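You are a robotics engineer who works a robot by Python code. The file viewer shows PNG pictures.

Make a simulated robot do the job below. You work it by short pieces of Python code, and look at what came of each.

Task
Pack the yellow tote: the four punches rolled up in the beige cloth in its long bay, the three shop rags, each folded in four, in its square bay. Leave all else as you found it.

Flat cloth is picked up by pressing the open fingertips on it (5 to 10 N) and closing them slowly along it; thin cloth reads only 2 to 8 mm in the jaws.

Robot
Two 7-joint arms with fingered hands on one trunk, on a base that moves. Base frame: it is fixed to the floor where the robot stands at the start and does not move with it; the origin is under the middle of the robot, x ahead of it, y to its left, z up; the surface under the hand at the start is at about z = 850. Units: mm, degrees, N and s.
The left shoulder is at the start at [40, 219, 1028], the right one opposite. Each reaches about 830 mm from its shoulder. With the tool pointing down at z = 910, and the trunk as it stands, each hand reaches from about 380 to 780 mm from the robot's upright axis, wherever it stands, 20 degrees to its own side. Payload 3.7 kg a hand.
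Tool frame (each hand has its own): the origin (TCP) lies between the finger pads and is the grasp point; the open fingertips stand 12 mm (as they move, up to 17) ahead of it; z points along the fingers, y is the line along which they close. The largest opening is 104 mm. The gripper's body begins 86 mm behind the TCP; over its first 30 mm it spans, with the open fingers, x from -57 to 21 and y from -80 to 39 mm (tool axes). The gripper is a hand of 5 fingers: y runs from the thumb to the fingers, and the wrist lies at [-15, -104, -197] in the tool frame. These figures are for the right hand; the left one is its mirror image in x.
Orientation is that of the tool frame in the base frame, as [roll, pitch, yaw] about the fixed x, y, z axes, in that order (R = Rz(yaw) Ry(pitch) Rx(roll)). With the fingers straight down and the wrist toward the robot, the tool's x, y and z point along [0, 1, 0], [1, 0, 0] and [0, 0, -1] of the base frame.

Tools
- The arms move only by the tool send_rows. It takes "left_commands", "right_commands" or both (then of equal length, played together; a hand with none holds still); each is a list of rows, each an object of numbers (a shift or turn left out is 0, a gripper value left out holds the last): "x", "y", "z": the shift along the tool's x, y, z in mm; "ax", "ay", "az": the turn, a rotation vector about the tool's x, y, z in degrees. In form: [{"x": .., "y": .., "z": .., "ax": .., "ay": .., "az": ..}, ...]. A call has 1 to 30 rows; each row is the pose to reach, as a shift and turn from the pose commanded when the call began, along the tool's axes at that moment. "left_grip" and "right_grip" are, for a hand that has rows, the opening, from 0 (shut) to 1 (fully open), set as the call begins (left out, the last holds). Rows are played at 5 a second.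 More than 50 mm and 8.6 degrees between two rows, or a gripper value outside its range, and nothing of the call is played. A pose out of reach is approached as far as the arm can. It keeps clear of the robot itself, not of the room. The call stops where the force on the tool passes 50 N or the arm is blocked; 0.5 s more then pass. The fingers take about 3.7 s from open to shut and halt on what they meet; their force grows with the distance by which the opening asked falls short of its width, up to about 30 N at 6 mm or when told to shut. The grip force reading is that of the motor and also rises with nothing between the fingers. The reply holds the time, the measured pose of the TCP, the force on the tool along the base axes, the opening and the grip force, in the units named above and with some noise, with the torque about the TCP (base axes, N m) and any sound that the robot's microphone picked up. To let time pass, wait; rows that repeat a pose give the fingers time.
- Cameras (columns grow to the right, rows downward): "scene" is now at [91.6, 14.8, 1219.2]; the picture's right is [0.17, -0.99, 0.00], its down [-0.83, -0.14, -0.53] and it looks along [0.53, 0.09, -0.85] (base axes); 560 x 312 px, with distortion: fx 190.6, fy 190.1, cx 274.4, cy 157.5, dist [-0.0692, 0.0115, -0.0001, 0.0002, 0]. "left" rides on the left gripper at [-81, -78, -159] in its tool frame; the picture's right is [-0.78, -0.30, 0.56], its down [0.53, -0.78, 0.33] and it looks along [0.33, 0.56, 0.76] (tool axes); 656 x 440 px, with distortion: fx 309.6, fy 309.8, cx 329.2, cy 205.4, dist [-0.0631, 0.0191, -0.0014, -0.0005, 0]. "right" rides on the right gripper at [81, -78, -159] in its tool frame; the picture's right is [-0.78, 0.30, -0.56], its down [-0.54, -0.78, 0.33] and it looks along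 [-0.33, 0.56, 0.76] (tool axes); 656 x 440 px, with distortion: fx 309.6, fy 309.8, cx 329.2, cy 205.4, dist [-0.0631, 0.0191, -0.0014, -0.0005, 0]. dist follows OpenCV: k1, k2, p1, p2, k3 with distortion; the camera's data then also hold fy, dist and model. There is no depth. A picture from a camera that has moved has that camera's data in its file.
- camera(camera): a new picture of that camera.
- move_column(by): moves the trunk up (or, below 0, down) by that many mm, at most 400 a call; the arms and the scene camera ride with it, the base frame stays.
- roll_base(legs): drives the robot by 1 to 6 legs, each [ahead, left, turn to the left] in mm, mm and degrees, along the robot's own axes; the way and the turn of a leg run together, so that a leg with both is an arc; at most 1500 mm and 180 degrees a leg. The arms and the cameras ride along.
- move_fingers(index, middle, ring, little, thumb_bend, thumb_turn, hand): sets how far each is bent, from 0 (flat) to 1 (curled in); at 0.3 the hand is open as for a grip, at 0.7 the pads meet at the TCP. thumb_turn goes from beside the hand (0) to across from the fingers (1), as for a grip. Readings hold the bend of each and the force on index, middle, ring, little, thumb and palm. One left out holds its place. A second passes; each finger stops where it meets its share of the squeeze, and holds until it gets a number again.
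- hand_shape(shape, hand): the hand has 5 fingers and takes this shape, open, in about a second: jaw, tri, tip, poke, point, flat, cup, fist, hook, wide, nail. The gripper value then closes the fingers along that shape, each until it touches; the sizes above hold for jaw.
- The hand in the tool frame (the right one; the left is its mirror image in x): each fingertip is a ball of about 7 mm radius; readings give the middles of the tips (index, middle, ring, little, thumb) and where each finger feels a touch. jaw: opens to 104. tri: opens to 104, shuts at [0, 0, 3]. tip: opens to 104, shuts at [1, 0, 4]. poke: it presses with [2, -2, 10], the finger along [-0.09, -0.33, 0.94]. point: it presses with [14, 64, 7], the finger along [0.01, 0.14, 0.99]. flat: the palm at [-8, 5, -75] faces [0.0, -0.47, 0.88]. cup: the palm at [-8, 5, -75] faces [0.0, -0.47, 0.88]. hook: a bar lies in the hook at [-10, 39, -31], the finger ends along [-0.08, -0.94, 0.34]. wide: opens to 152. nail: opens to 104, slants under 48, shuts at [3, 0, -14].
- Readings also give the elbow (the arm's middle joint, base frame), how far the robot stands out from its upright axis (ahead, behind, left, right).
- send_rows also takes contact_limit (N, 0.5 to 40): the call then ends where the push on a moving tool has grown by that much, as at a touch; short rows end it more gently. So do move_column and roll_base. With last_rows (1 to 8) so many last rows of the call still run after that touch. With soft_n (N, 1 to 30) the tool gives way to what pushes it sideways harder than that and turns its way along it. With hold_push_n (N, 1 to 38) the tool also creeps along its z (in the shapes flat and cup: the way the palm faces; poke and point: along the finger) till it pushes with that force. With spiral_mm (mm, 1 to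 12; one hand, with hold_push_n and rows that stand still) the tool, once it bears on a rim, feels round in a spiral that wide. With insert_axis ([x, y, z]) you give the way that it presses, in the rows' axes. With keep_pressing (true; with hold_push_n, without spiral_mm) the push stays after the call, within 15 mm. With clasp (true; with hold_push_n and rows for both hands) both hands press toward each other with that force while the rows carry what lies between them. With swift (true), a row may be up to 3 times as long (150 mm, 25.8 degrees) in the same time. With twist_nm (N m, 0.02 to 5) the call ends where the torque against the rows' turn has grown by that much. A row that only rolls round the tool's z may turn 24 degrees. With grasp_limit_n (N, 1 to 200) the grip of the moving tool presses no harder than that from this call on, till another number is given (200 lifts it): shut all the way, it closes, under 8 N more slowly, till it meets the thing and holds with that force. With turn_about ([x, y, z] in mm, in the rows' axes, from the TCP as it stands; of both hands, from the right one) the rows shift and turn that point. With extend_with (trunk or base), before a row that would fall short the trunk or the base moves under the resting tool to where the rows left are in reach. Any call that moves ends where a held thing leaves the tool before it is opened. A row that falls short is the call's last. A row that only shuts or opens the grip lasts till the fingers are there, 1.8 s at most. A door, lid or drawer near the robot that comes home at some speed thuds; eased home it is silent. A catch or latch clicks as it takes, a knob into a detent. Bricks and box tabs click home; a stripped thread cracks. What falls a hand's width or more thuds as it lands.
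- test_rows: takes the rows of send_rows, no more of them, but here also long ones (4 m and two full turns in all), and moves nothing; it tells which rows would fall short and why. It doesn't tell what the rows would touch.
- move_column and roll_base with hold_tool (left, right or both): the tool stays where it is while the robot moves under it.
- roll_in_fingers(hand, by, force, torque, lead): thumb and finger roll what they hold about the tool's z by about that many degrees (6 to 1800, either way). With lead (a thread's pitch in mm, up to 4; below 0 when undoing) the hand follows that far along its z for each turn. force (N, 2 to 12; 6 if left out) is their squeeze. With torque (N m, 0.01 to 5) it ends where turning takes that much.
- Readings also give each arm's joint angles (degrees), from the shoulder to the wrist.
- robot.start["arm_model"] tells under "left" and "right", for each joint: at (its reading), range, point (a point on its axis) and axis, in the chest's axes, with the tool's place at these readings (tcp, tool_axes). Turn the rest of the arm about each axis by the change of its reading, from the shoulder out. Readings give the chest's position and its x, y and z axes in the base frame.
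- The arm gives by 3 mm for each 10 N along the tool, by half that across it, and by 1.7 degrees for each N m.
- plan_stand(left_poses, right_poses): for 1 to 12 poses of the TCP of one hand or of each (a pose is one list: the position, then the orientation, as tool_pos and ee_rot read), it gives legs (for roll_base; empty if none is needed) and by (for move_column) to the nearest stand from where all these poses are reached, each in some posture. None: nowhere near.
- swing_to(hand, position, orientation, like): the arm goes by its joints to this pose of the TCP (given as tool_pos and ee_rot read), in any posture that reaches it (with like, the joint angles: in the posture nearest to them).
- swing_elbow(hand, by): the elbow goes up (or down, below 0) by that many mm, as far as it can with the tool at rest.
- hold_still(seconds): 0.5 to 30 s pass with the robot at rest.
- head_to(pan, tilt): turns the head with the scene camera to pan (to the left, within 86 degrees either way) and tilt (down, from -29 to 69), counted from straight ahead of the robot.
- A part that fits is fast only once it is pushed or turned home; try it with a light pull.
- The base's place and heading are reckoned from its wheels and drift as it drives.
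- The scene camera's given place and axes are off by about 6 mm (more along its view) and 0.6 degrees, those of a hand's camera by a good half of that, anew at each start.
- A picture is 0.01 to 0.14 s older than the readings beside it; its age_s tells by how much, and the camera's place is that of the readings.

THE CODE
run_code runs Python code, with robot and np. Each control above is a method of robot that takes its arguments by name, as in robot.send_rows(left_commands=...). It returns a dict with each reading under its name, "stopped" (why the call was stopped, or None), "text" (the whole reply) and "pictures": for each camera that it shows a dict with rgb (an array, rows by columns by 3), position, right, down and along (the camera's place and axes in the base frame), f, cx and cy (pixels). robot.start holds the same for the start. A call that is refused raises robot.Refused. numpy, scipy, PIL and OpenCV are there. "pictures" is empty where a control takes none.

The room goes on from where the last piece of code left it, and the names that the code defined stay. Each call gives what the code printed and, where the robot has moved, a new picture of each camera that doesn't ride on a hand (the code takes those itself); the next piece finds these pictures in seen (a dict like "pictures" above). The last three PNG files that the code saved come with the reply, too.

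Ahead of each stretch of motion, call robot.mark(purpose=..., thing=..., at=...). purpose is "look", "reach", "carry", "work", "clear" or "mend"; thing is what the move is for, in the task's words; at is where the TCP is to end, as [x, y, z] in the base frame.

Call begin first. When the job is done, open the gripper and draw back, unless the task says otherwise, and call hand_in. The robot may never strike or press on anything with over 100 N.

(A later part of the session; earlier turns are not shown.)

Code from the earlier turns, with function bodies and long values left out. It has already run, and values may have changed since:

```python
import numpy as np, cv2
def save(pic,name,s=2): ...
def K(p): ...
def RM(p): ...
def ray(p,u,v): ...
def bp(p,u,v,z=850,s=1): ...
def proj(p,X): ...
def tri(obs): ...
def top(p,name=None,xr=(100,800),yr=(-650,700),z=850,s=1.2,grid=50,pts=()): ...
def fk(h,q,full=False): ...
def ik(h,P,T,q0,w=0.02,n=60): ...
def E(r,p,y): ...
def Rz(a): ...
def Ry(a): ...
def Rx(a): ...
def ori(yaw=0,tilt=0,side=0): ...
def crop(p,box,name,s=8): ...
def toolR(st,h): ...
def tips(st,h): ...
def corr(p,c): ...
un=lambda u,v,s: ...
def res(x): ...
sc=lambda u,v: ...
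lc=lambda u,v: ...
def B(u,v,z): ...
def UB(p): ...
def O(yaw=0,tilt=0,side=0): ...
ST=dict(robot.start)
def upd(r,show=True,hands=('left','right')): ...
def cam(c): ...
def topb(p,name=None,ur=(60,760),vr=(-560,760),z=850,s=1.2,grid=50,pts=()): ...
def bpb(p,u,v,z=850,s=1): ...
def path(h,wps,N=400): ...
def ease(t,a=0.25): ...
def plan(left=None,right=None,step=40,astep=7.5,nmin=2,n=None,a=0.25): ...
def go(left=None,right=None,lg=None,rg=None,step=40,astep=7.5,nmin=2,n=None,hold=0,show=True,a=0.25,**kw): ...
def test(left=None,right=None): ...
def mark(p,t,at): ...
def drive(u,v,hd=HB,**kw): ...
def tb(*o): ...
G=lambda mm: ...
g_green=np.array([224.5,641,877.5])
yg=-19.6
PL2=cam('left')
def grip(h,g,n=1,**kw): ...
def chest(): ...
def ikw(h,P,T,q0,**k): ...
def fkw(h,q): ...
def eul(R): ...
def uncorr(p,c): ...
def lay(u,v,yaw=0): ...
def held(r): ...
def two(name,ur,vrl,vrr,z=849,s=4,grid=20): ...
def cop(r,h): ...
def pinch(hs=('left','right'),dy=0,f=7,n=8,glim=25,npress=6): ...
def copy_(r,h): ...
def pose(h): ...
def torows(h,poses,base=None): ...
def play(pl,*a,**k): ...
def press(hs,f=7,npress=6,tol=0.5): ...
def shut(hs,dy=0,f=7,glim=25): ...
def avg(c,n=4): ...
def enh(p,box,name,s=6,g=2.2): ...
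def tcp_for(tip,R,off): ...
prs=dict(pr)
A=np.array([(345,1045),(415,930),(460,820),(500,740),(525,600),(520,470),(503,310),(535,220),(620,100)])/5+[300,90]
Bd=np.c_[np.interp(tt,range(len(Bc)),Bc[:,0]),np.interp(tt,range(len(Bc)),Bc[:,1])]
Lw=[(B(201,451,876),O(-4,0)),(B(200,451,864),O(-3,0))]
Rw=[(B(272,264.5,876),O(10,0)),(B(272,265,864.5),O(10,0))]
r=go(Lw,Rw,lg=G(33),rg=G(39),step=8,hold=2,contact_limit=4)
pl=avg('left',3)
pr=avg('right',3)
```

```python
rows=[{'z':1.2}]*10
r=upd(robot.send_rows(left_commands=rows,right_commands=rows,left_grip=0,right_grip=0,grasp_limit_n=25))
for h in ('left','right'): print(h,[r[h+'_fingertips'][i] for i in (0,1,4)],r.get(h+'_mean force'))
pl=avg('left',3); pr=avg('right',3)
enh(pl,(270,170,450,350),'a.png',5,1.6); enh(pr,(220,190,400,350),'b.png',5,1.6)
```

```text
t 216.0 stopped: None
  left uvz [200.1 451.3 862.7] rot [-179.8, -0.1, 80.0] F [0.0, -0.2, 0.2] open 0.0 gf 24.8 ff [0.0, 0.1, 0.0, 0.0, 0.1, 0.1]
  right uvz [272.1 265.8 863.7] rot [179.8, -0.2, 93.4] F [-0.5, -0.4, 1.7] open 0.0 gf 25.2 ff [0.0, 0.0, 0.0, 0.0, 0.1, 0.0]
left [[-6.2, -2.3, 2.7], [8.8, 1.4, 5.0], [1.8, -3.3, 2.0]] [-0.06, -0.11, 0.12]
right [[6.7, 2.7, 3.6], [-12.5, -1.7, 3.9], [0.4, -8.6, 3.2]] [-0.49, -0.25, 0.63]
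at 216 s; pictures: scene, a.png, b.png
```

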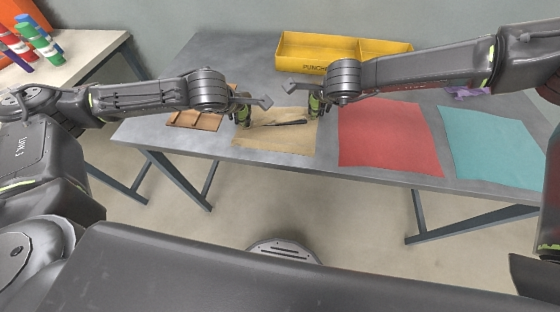

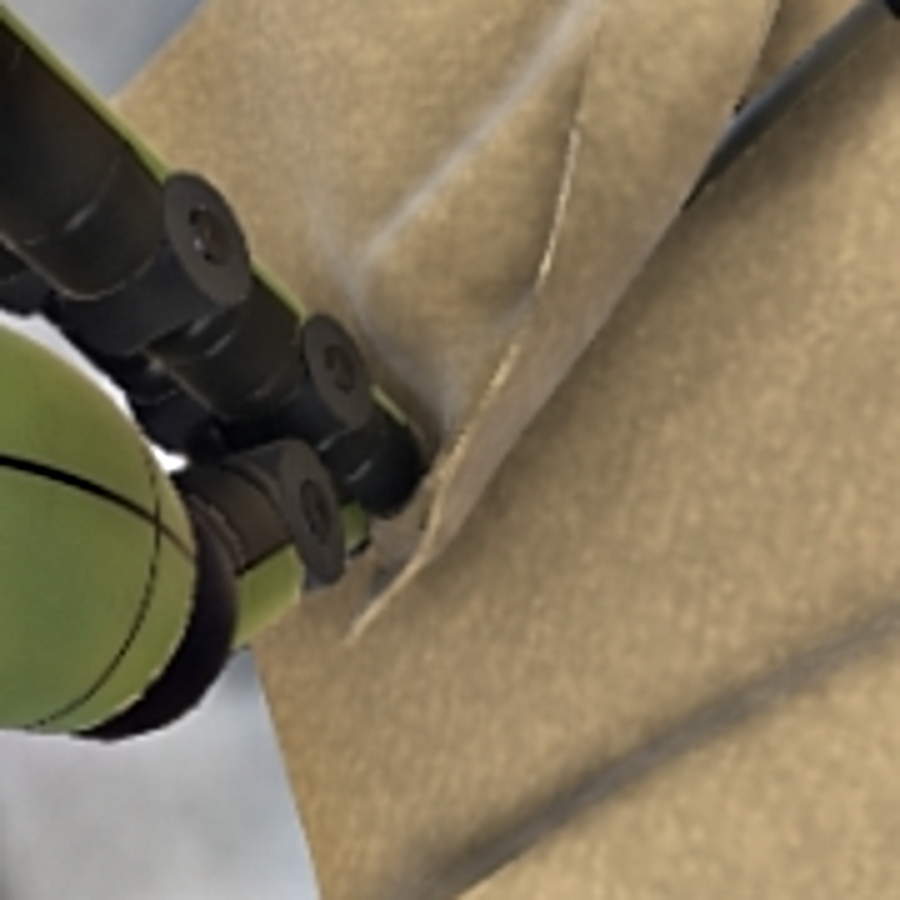

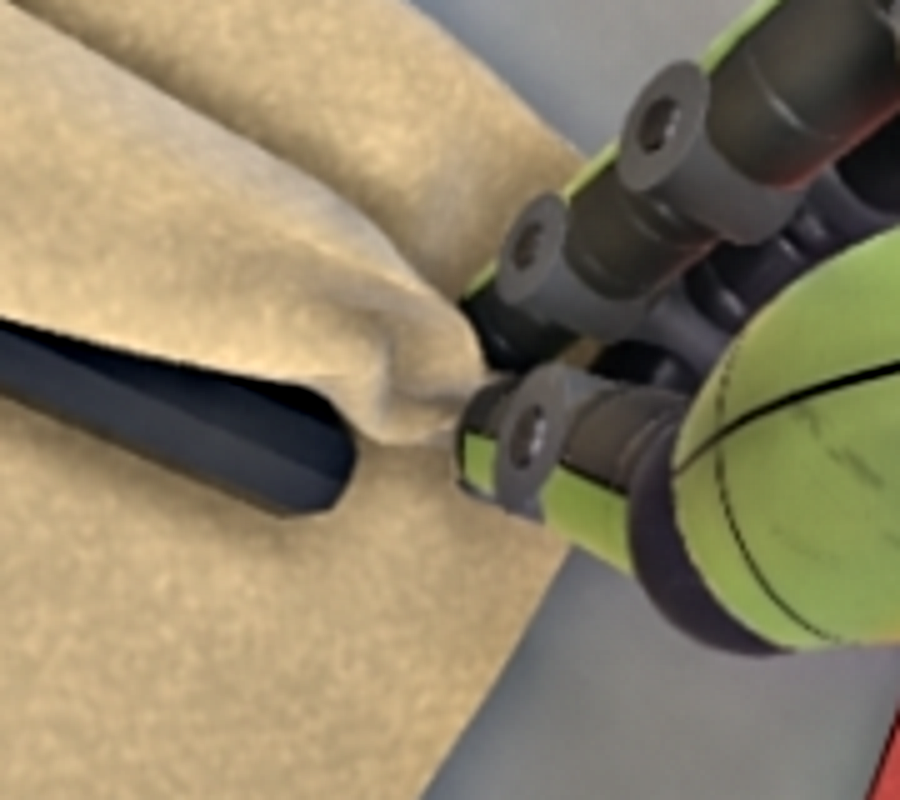

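```python
ps=avg('scene',6)
save(pl,'l.png',2); save(pr,'r.png',2); enh(ps,(225,95,330,165),'c.png',10,1.8)
```

```text
at 216 s; pictures: l.png, r.png, c.png
```

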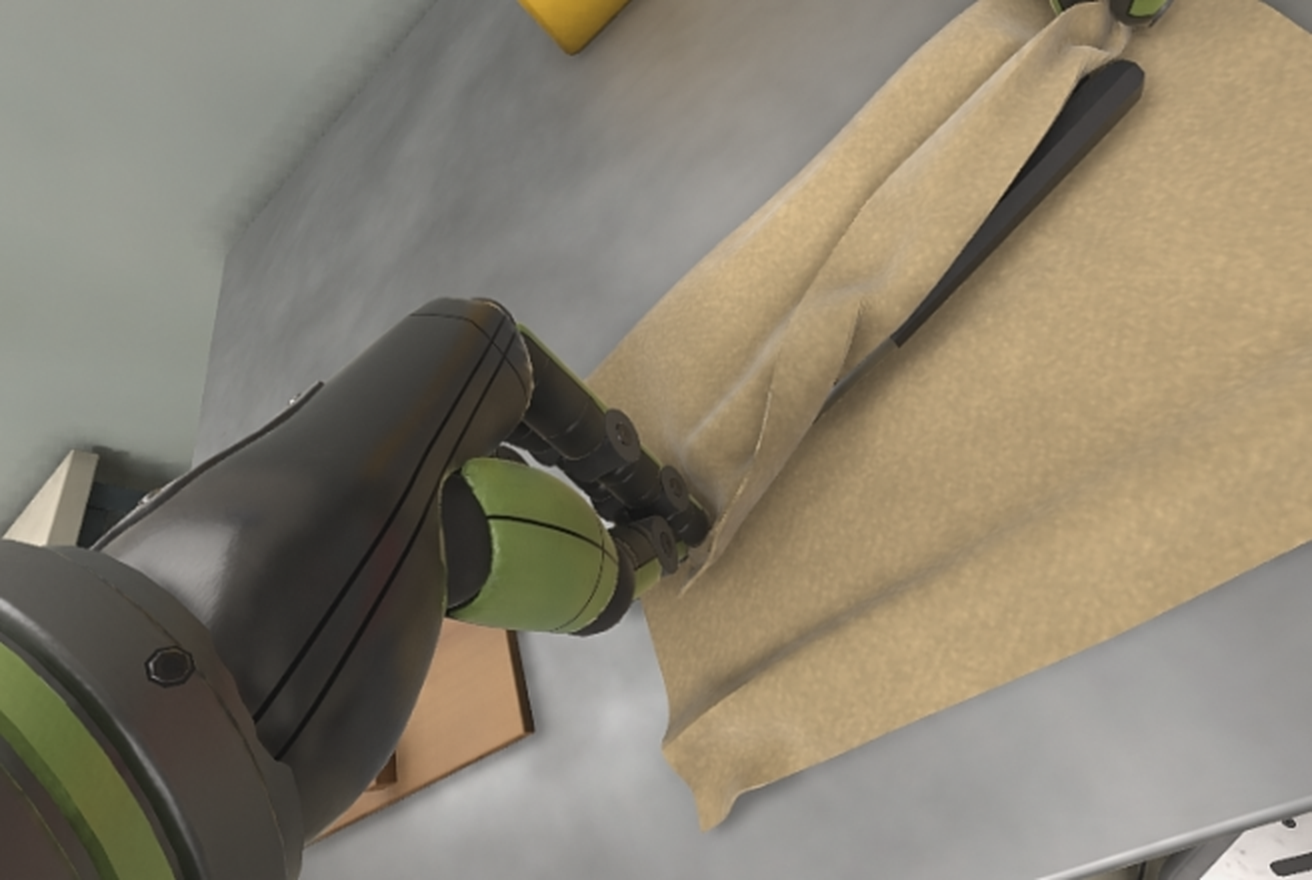

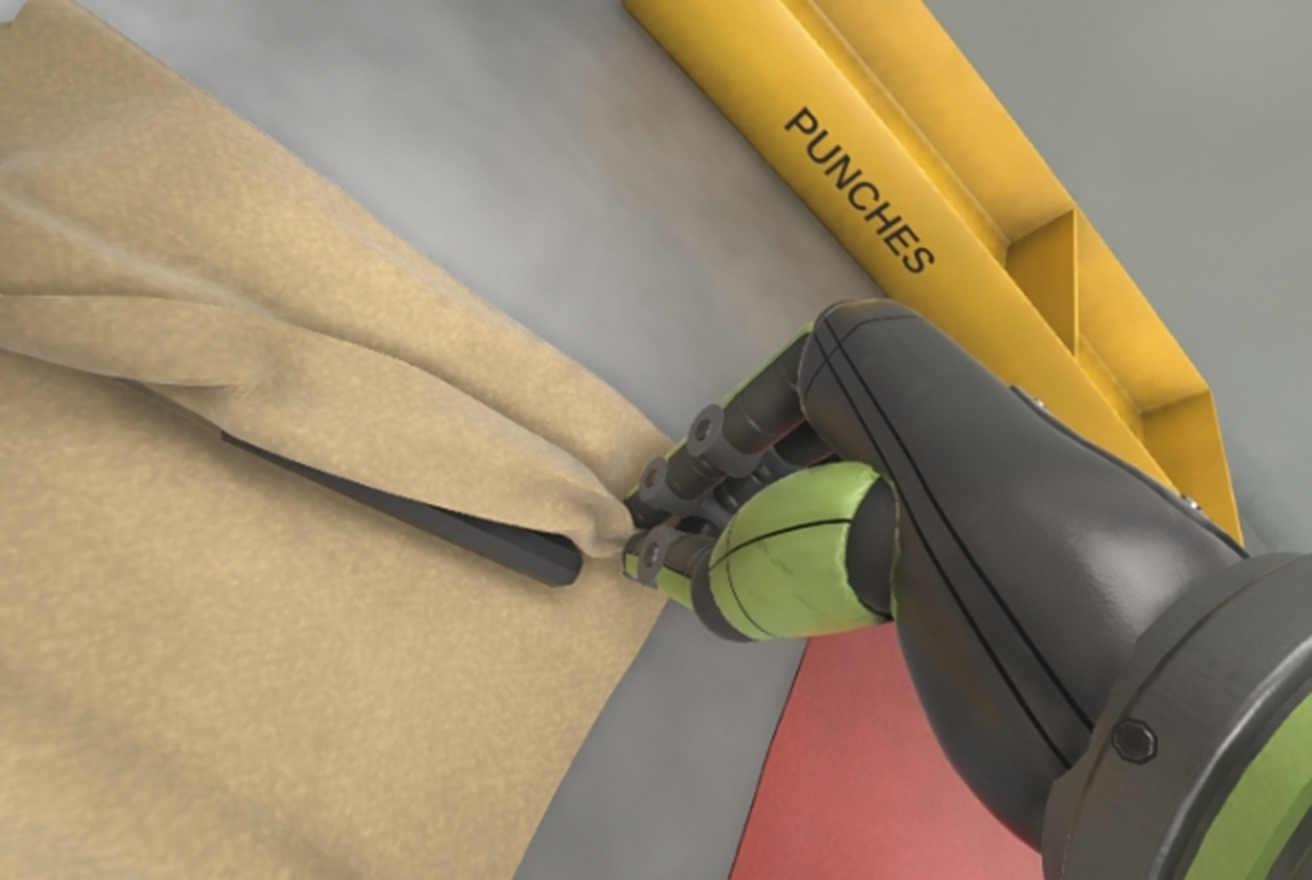

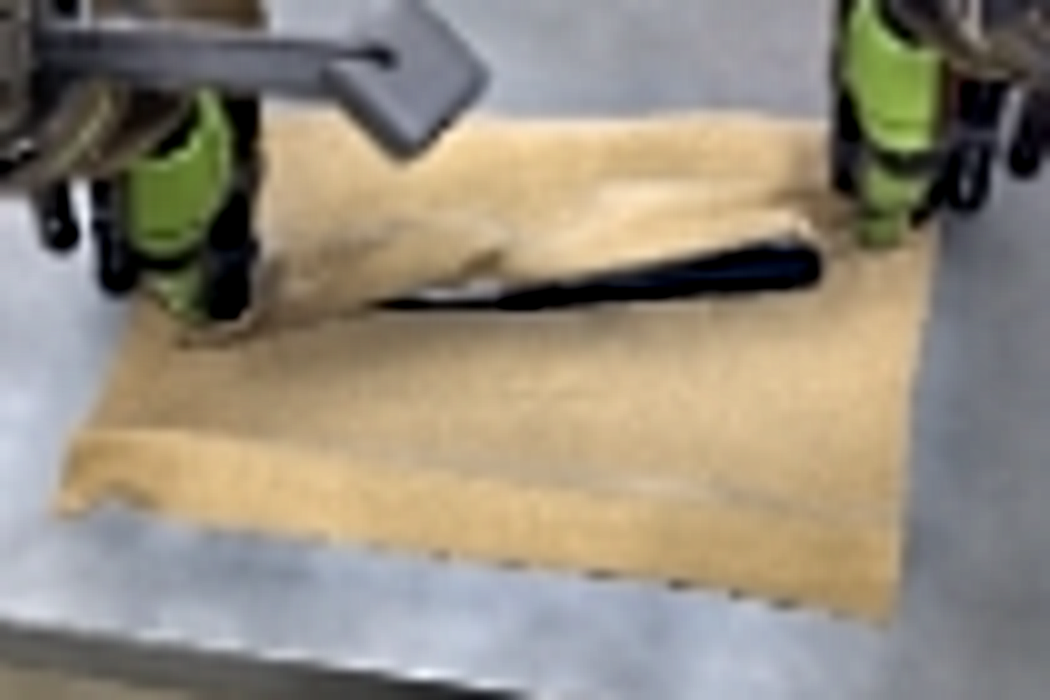

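```python
for z in (852,860,868): print(z,[bpb(pl,*(np.array(a)/5+[270,170]),z).tolist() for a in [(350,640),(435,540),(440,480),(520,345),(560,230),(560,390),(690,205)]])
print(UB(tips(ST,'left')), ST['left_bend'])
print(tb((pl,270+350/5,170+640/5,1),(dict(ps,position=np.array(ps['position'])+B(-4.5,-9,0)),225+175/10,95+345/10,1)))
```

```text
852 [[182.2, 460.6, 852.0], [187.2, 444.6, 852.0], [193.5, 440.7, 852.0], [202.6, 423.5, 852.0], [212.7, 411.9, 852.0], [194.6, 421.7, 852.0], [205.2, 396.6, 852.0]]
860 [[179.2, 456.5, 860.0], [183.9, 441.3, 860.0], [189.9, 437.6, 860.0], [198.6, 421.2, 860.0], [208.2, 410.1, 860.0], [191.0, 419.4, 860.0], [201.1, 395.5, 860.0]]
868 [[176.1, 452.4, 868.0], [180.7, 438.0, 868.0], [186.3, 434.4, 868.0], [194.6, 418.8, 868.0], [203.7, 408.3, 868.0], [187.4, 417.2, 868.0], [196.9, 394.5, 868.0]]
[[197.4 445.3 860. ]
 [202.  460.  857.7]
 [201.1 477.8 861.5]
 [204.7 494.1 874.5]
 [196.9 453.3 860.7]] [0.71, 0.71, 0.72, 0.72, 0.71, 1.0]
(array([176.7, 452.5, 863.9]), [1.8, 1.8])
at 216 s; pictures: none, as the robot has not moved
```

```python
mark('mend','far flap of the beige cloth',B(180,441,863.5))
r=go([(B(199,450,878),O(-3,0)),(B(182,441.5,882),O(0,0))],None,lg=G(16),step=10,hold=1)
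pl=avg('left',3); ps=avg('scene',4)
topb(pl,'t.png',ur=(140,260),vr=(380,500),z=864,s=7,grid=20,pts=[UB(t) for t in tips(ST,'left')[[0,1,4]]])
enh(pl,(270,170,450,350),'a.png',5,1.6); enh(ps,(225,95,330,165),'c.png',10,1.8)
print(UB(tips(ST,'left')))
```

```text
t 218.0 stopped: None
  left uvz [181.3 441.  882.1] rot [179.8, 0.0, 83.6] F [-0.1, -0.1, -0.3] open 15.7 gf 0.1 ff [0.1, 0.1, 0.0, 0.1, 0.0, 0.0]
[[195.8 434.9 877.9]
 [196.  452.1 878.1]
 [196.4 469.2 882.1]
 [198.9 482.9 893.4]
 [165.1 440.5 878.5]]
at 218 s; pictures: scene, t.png, a.png, c.png
```

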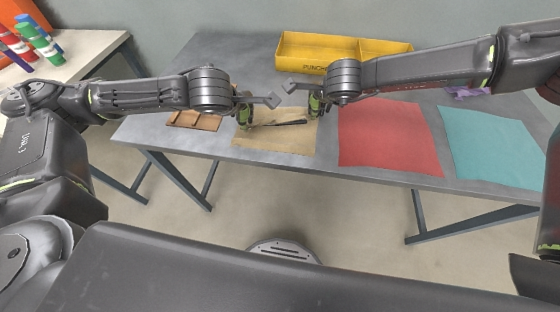

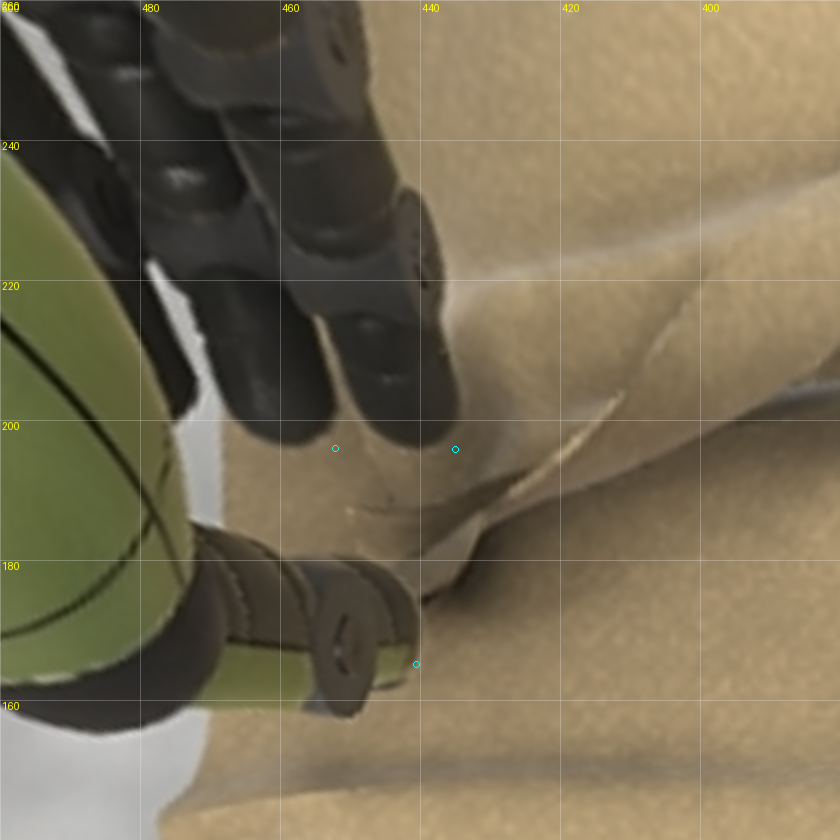

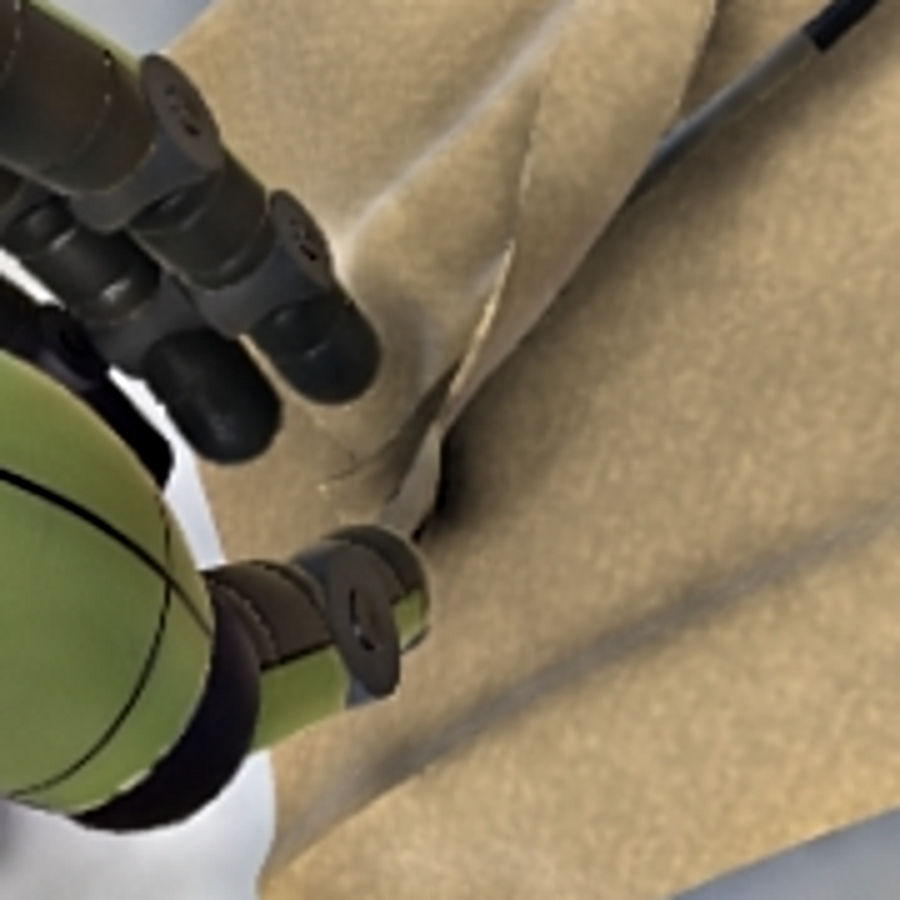

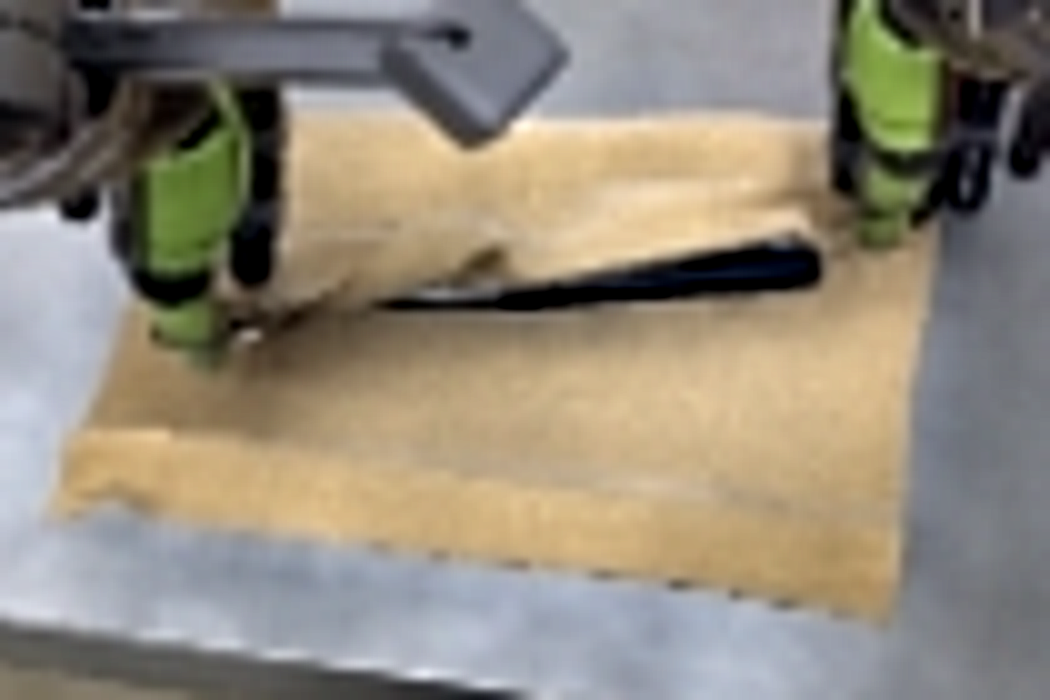

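```python
r=go([(B(177,439.5,878),O(0,0)),(B(177,439,862.5),O(0,0))],None,lg=G(22),step=7,hold=1,contact_limit=4)
pl0=avg('left',2); enh(pl0,(270,170,450,350),'a.png',5,1.6)
if abs(r['left_contact_force'][2])<3 and not r['stopped']:
    r=grip('left',0,n=7,grasp_limit_n=25)
    print([r['left_fingertips'][i] for i in (0,1,4)],r.get('left_mean force'))
pl=avg('left',2); enh(pl,(270,170,450,350),'b.png',5,1.6)
```

```text
t 219.4 stopped: None
  left uvz [177.3 438.9 862.3] rot [179.9, 0.2, 83.2] F [-0.2, 0.1, 0.2] open 20.7 gf 0.0 ff [0.1, 0.0, 0.0, 0.0, 0.0, 0.0]
t 222.2 stopped: None
  left uvz [177.3 438.8 862.7] rot [179.9, 0.2, 83.1] F [-0.3, -0.2, 0.7] open 0.0 gf 24.8 ff [0.1, 0.0, 0.0, 0.0, 0.0, 0.0]
[[-7.6, 0.7, 3.7], [12.4, 0.2, 3.8], [2.4, -6.9, 4.3]] [-0.19, -0.11, 0.44]
at 222 s; pictures: scene, a.png, b.png
```

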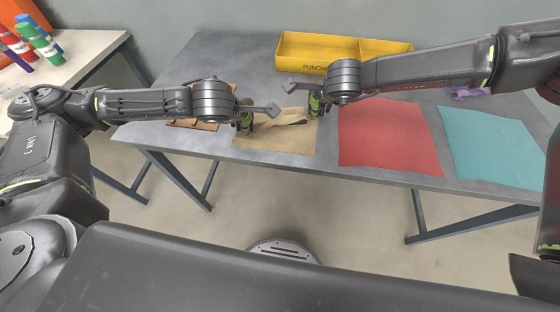

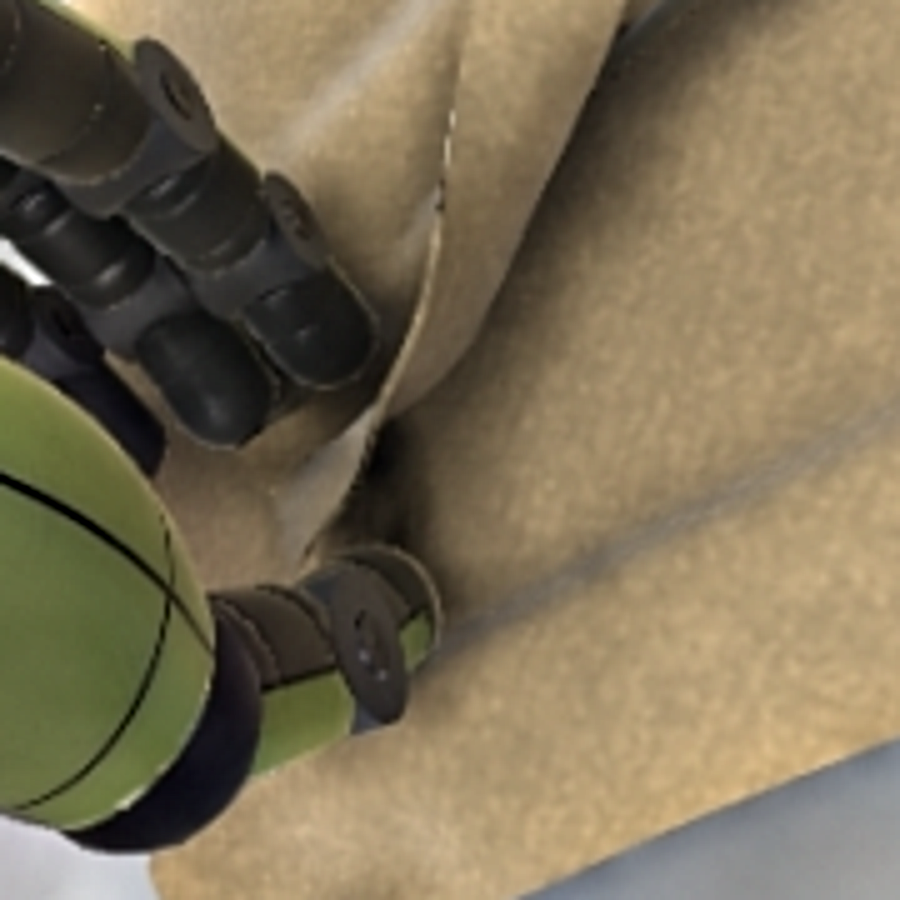

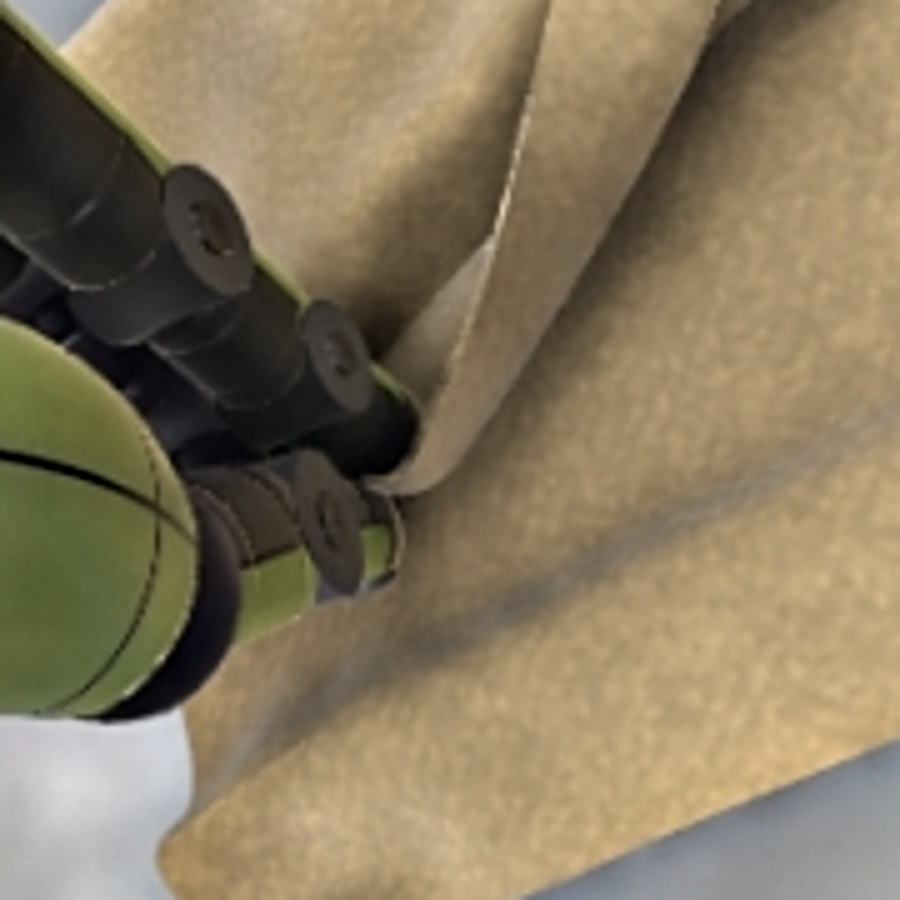

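```python
mark('work','far flap of the beige cloth',B(235,444,930))
Lw=[(B(190,440,893),O(0,0)),(B(235,444,930),O(-5,0))]
Rw=[(B(276,265,876),O(10,0)),(B(290,264,892),O(10,0))]
r=go(Lw,Rw,step=14)
for h in ('left','right'): print(h,[r[h+'_fingertips'][i] for i in (0,1,4)])
pl=avg('left',2); pr=avg('right',2); ps=avg('scene',3)
save(pl,'l.png',2); save(pr,'r.png',2); enh(ps,(225,80,340,165),'c.png',10,1.5)
```

```text
t 224.5 stopped: None
  left uvz [235.4 444.7 929.7] rot [-180.0, -0.2, 78.4] F [-0.3, -0.2, -0.5] open 0.0 gf 24.8 ff [0.0, 0.0, 0.0, 0.0, 0.0, 0.1]
  right uvz [290.  263.9 891.3] rot [179.8, -0.2, 93.4] F [-0.3, -0.3, 0.0] open 0.0 gf 25.3 ff [0.1, 0.1, 0.1, 0.0, 0.0, 0.0]
left [[-7.6, 0.7, 3.7], [12.4, 0.2, 3.8], [2.4, -6.9, 4.3]]
right [[6.7, 2.7, 3.6], [-12.5, -1.7, 3.9], [0.4, -8.6, 3.2]]
at 224 s; pictures: scene, l.png, r.png, c.png
```

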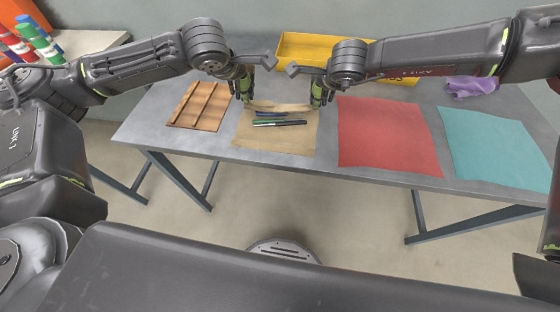

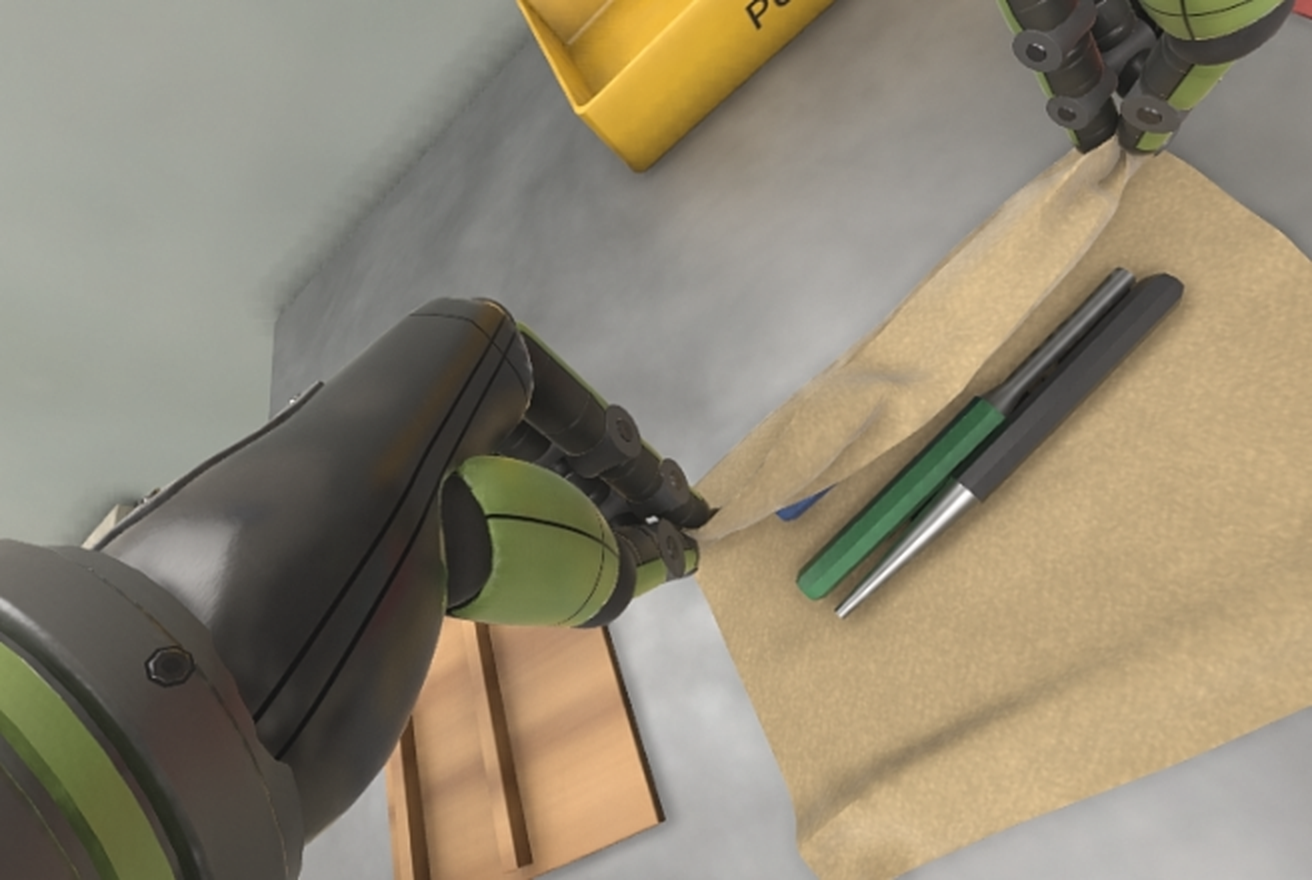

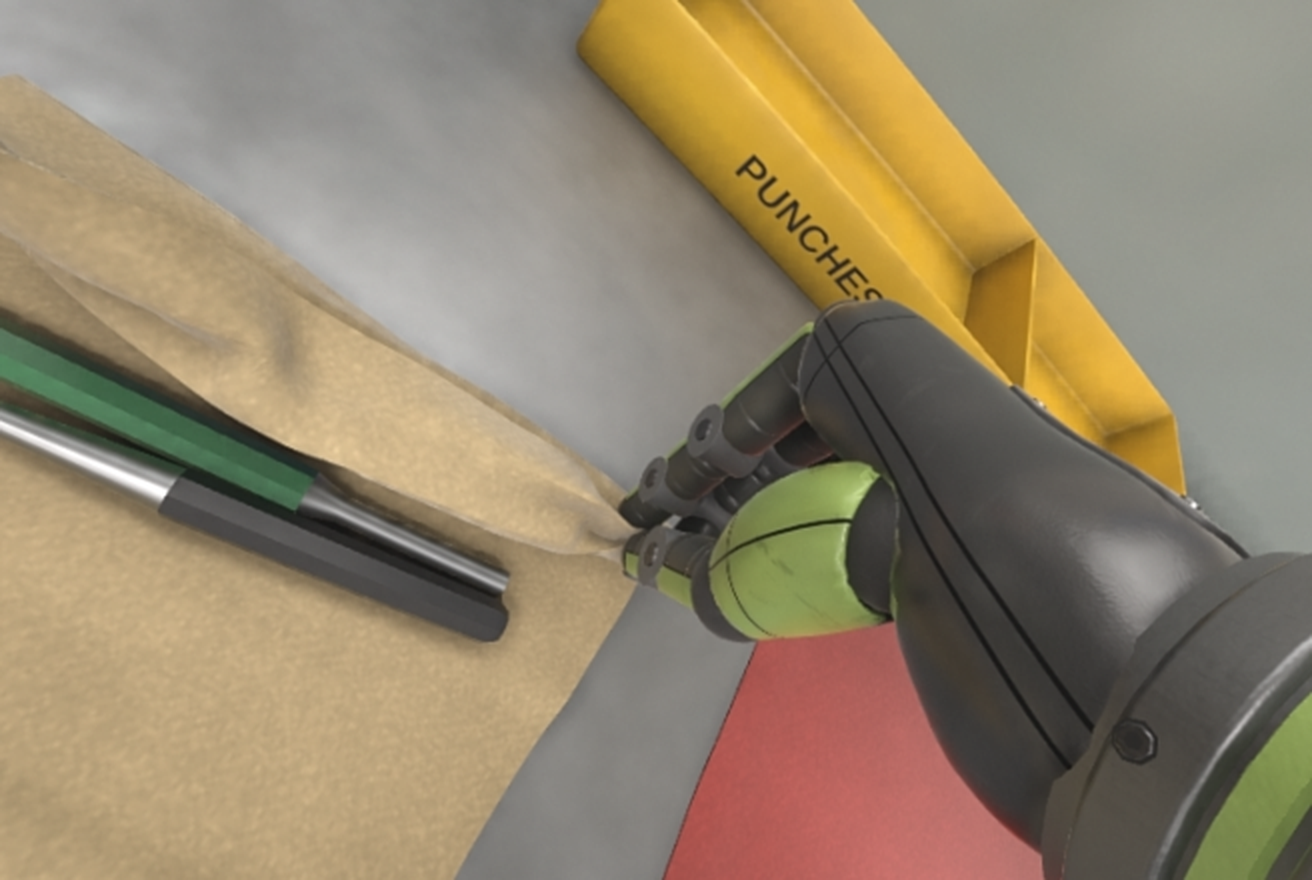

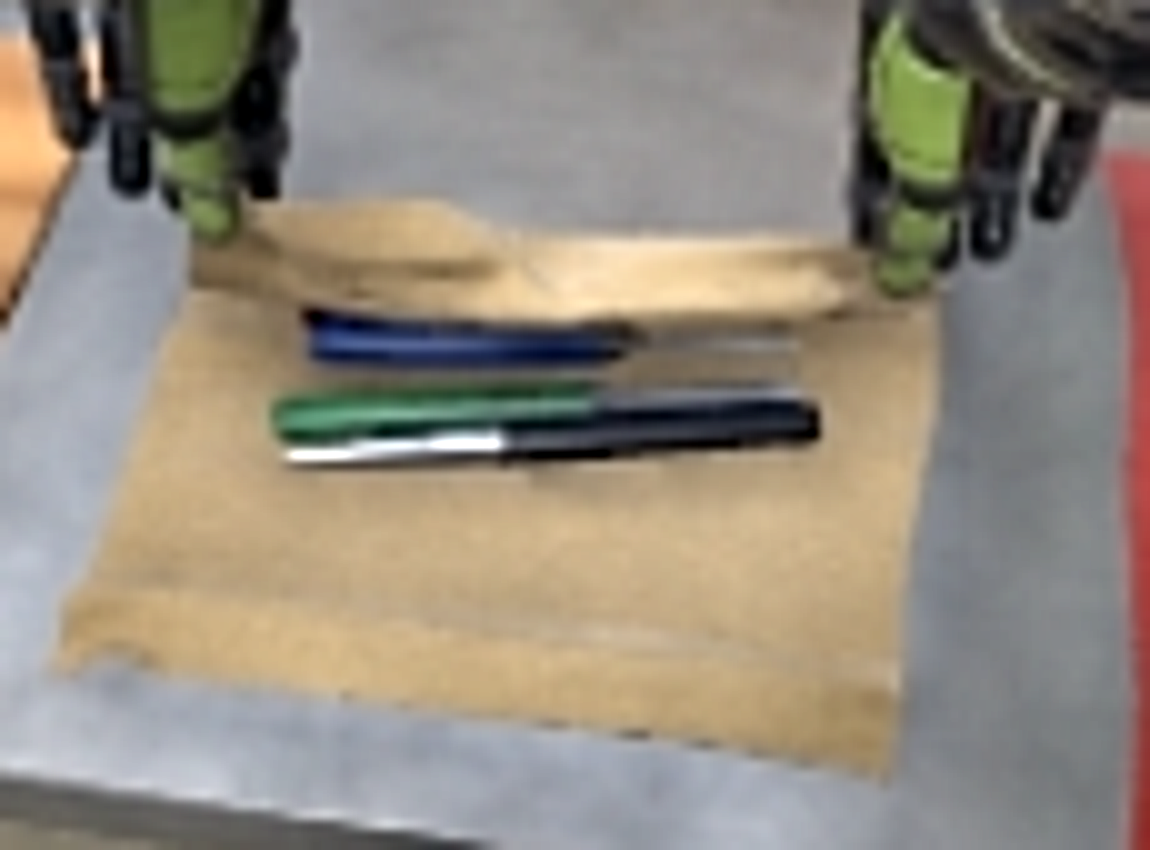

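```python
mark('work','punches on the beige cloth',B(248,444,972))
Lw=[(B(248,443,972),O(-8,0))]
Rw=[(B(268,266,922),O(10,0))]
r=go(Lw,Rw,step=8)
for h in ('left','right'): print(h,[r[h+'_fingertips'][i] for i in (0,1,4)])
pl=avg('left',2); pr=avg('right',2); ps=avg('scene',3)
save(pl,'l.png',2); save(pr,'r.png',2); enh(ps,(225,70,340,165),'c.png',10,1.5)
```

```text
t 226.5 stopped: None
  left uvz [248.3 442.5 971.6] rot [-179.6, -0.1, 75.5] F [0.0, -0.3, -0.5] open 0.0 gf 25.0 ff [0.0, 0.0, 0.0, 0.0, 0.0, 0.1]
  right uvz [267.8 266.  922.4] rot [-179.9, 0.3, 93.1] F [-0.2, -0.1, 0.2] open 0.0 gf 24.9 ff [0.0, 0.1, 0.0, 0.1, 0.1, 0.0]
left [[-7.6, 0.7, 3.7], [12.4, 0.2, 3.8], [2.4, -6.9, 4.3]]
right [[6.7, 2.7, 3.6], [-12.5, -1.7, 3.9], [0.4, -8.6, 3.2]]
at 227 s; pictures: scene, l.png, r.png, c.png
```

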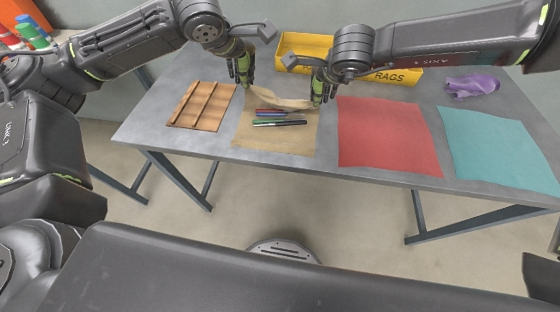

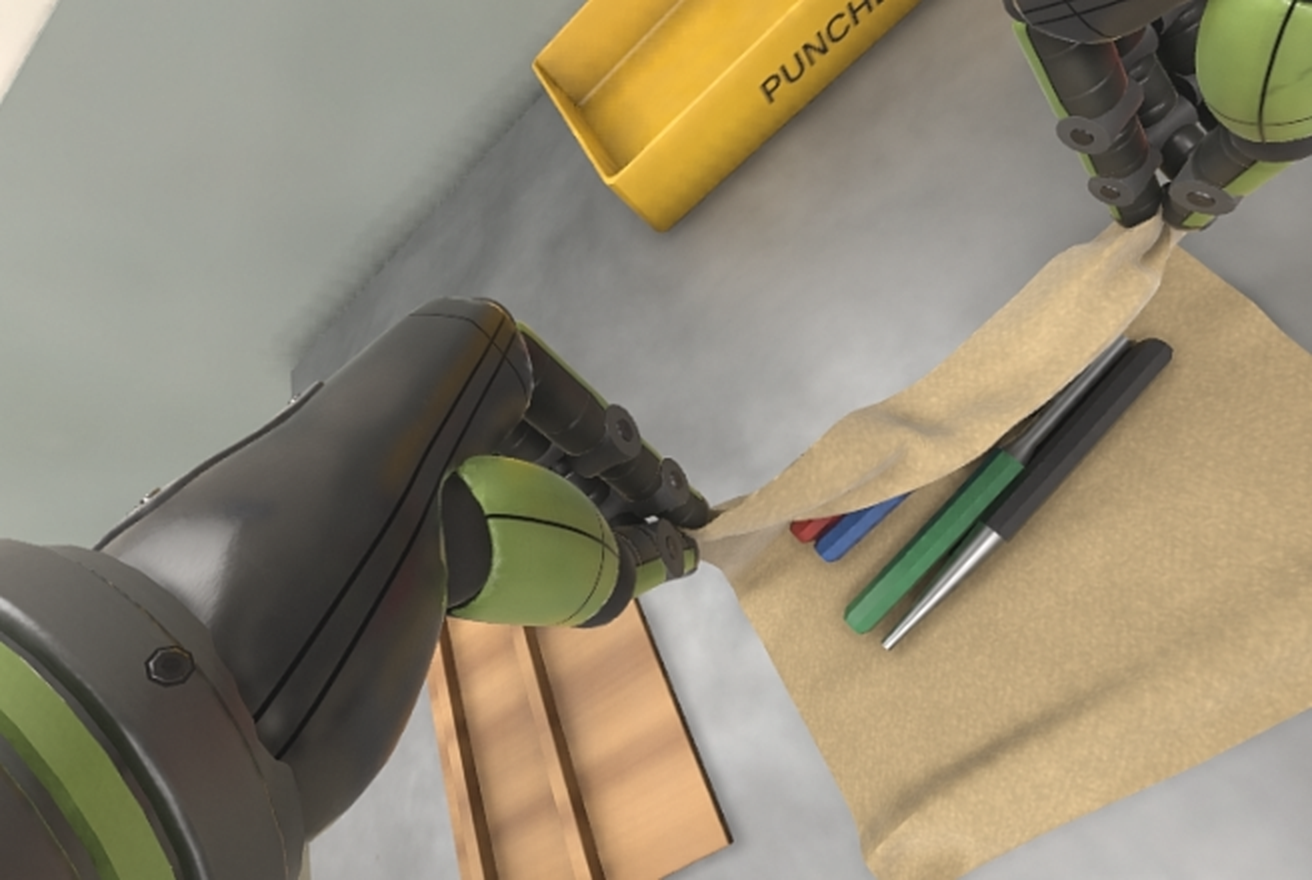

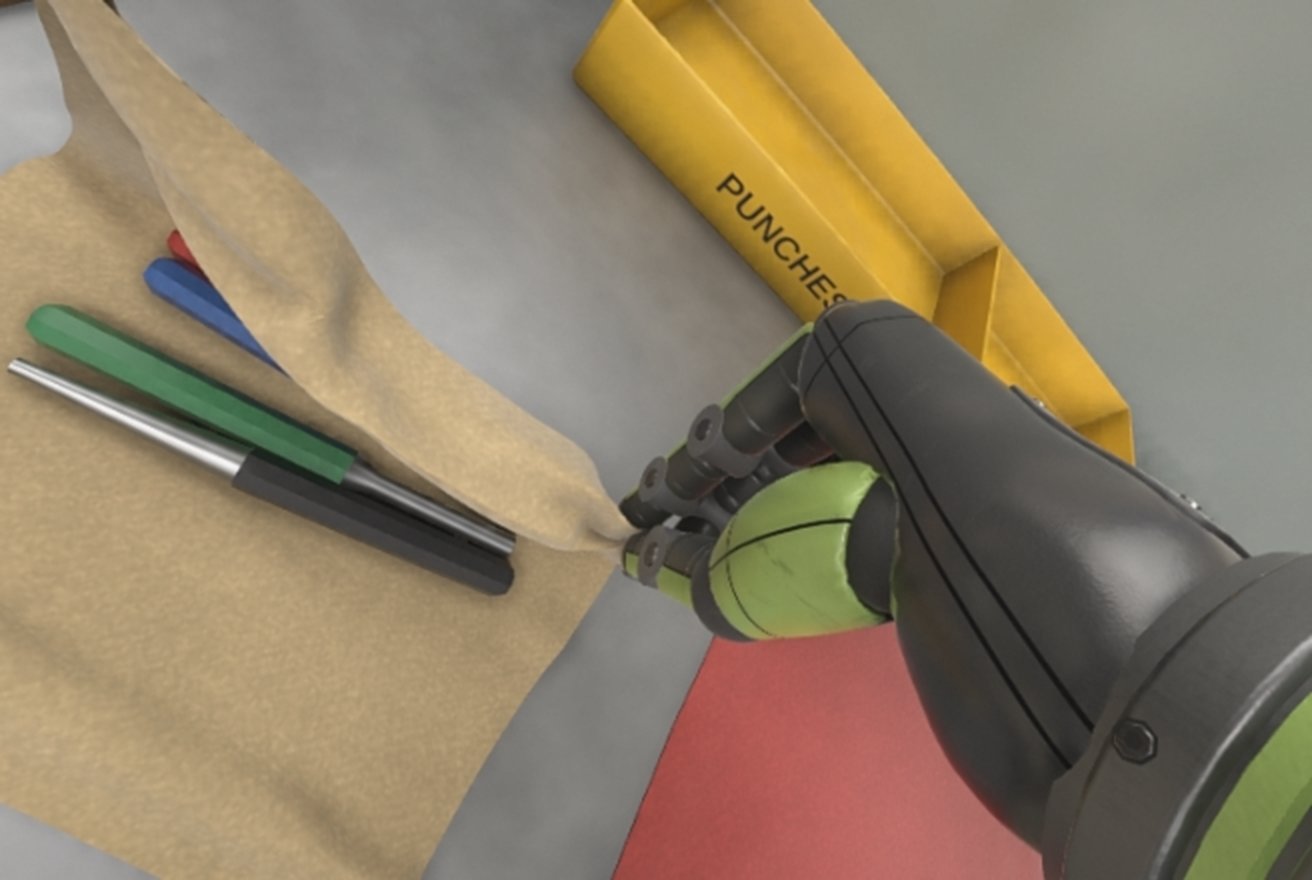

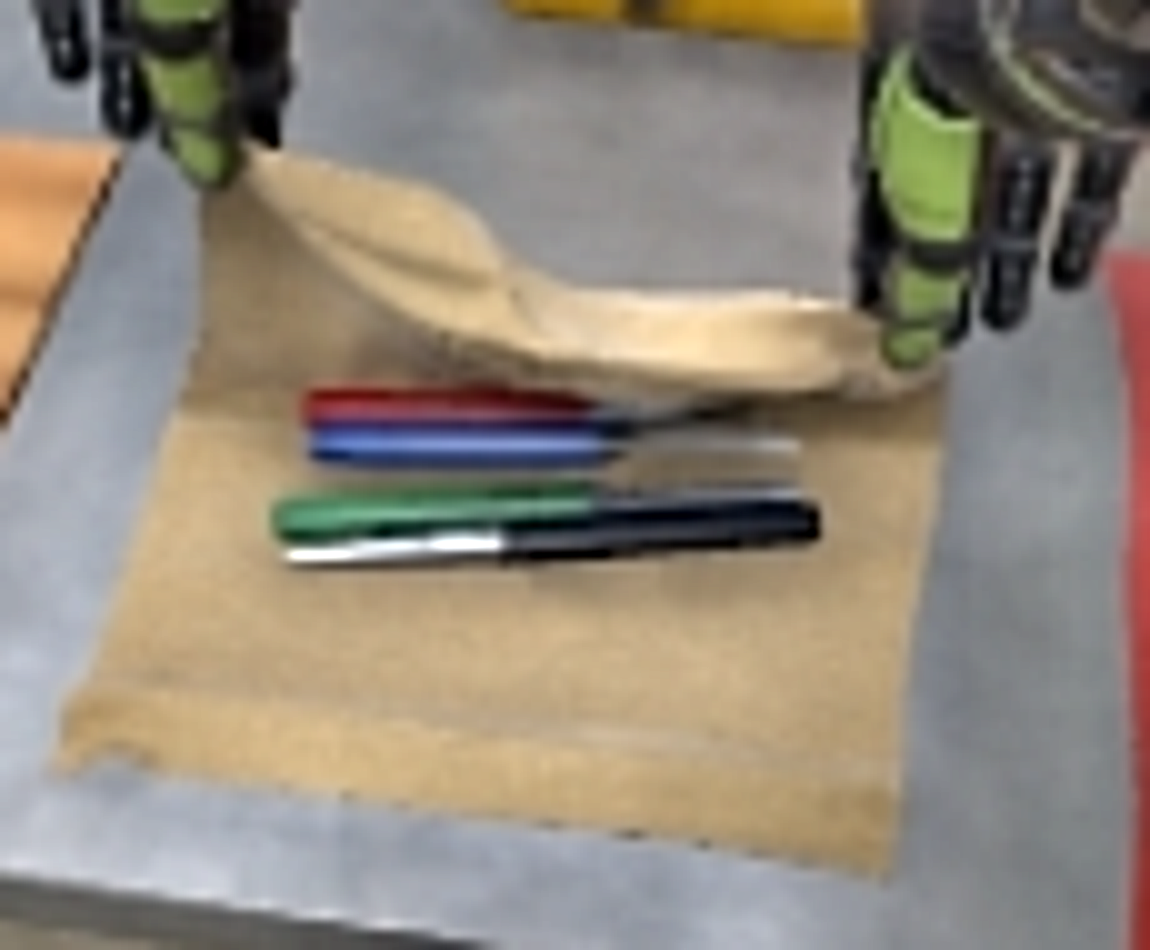

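```python
Lw=[(B(244,444,998),O(-8,0))]
Rw=[(B(252,266,956),O(10,0))]
r=go(Lw,Rw,step=7)
for h in ('left','right'): print(h,[r[h+'_fingertips'][i] for i in (0,1,4)])
pl=avg('left',2); pr=avg('right',2); ps=avg('scene',3)
save(pl,'l.png',2); save(pr,'r.png',2); enh(ps,(225,70,340,165),'c.png',10,1.5)
```

```text
t 228.4 stopped: None
  left uvz [244.2 444.  998.1] rot [179.9, -0.1, 74.9] F [-0.1, -0.4, -0.9] open 0.0 gf 24.8 ff [0.1, 0.0, 0.0, 0.1, 0.0, 0.0]
  right uvz [252.4 265.9 955.5] rot [-179.8, -0.1, 93.1] F [-0.1, 0.0, -0.4] open 0.0 gf 25.3 ff [0.0, 0.1, 0.0, 0.1, 0.0, 0.0]
left [[-7.6, 0.7, 3.7], [12.4, 0.2, 3.8], [2.4, -6.9, 4.3]]
right [[6.7, 2.7, 3.6], [-12.5, -1.7, 3.9], [0.4, -8.6, 3.2]]
at 229 s; pictures: scene, l.png, r.png, c.png
```

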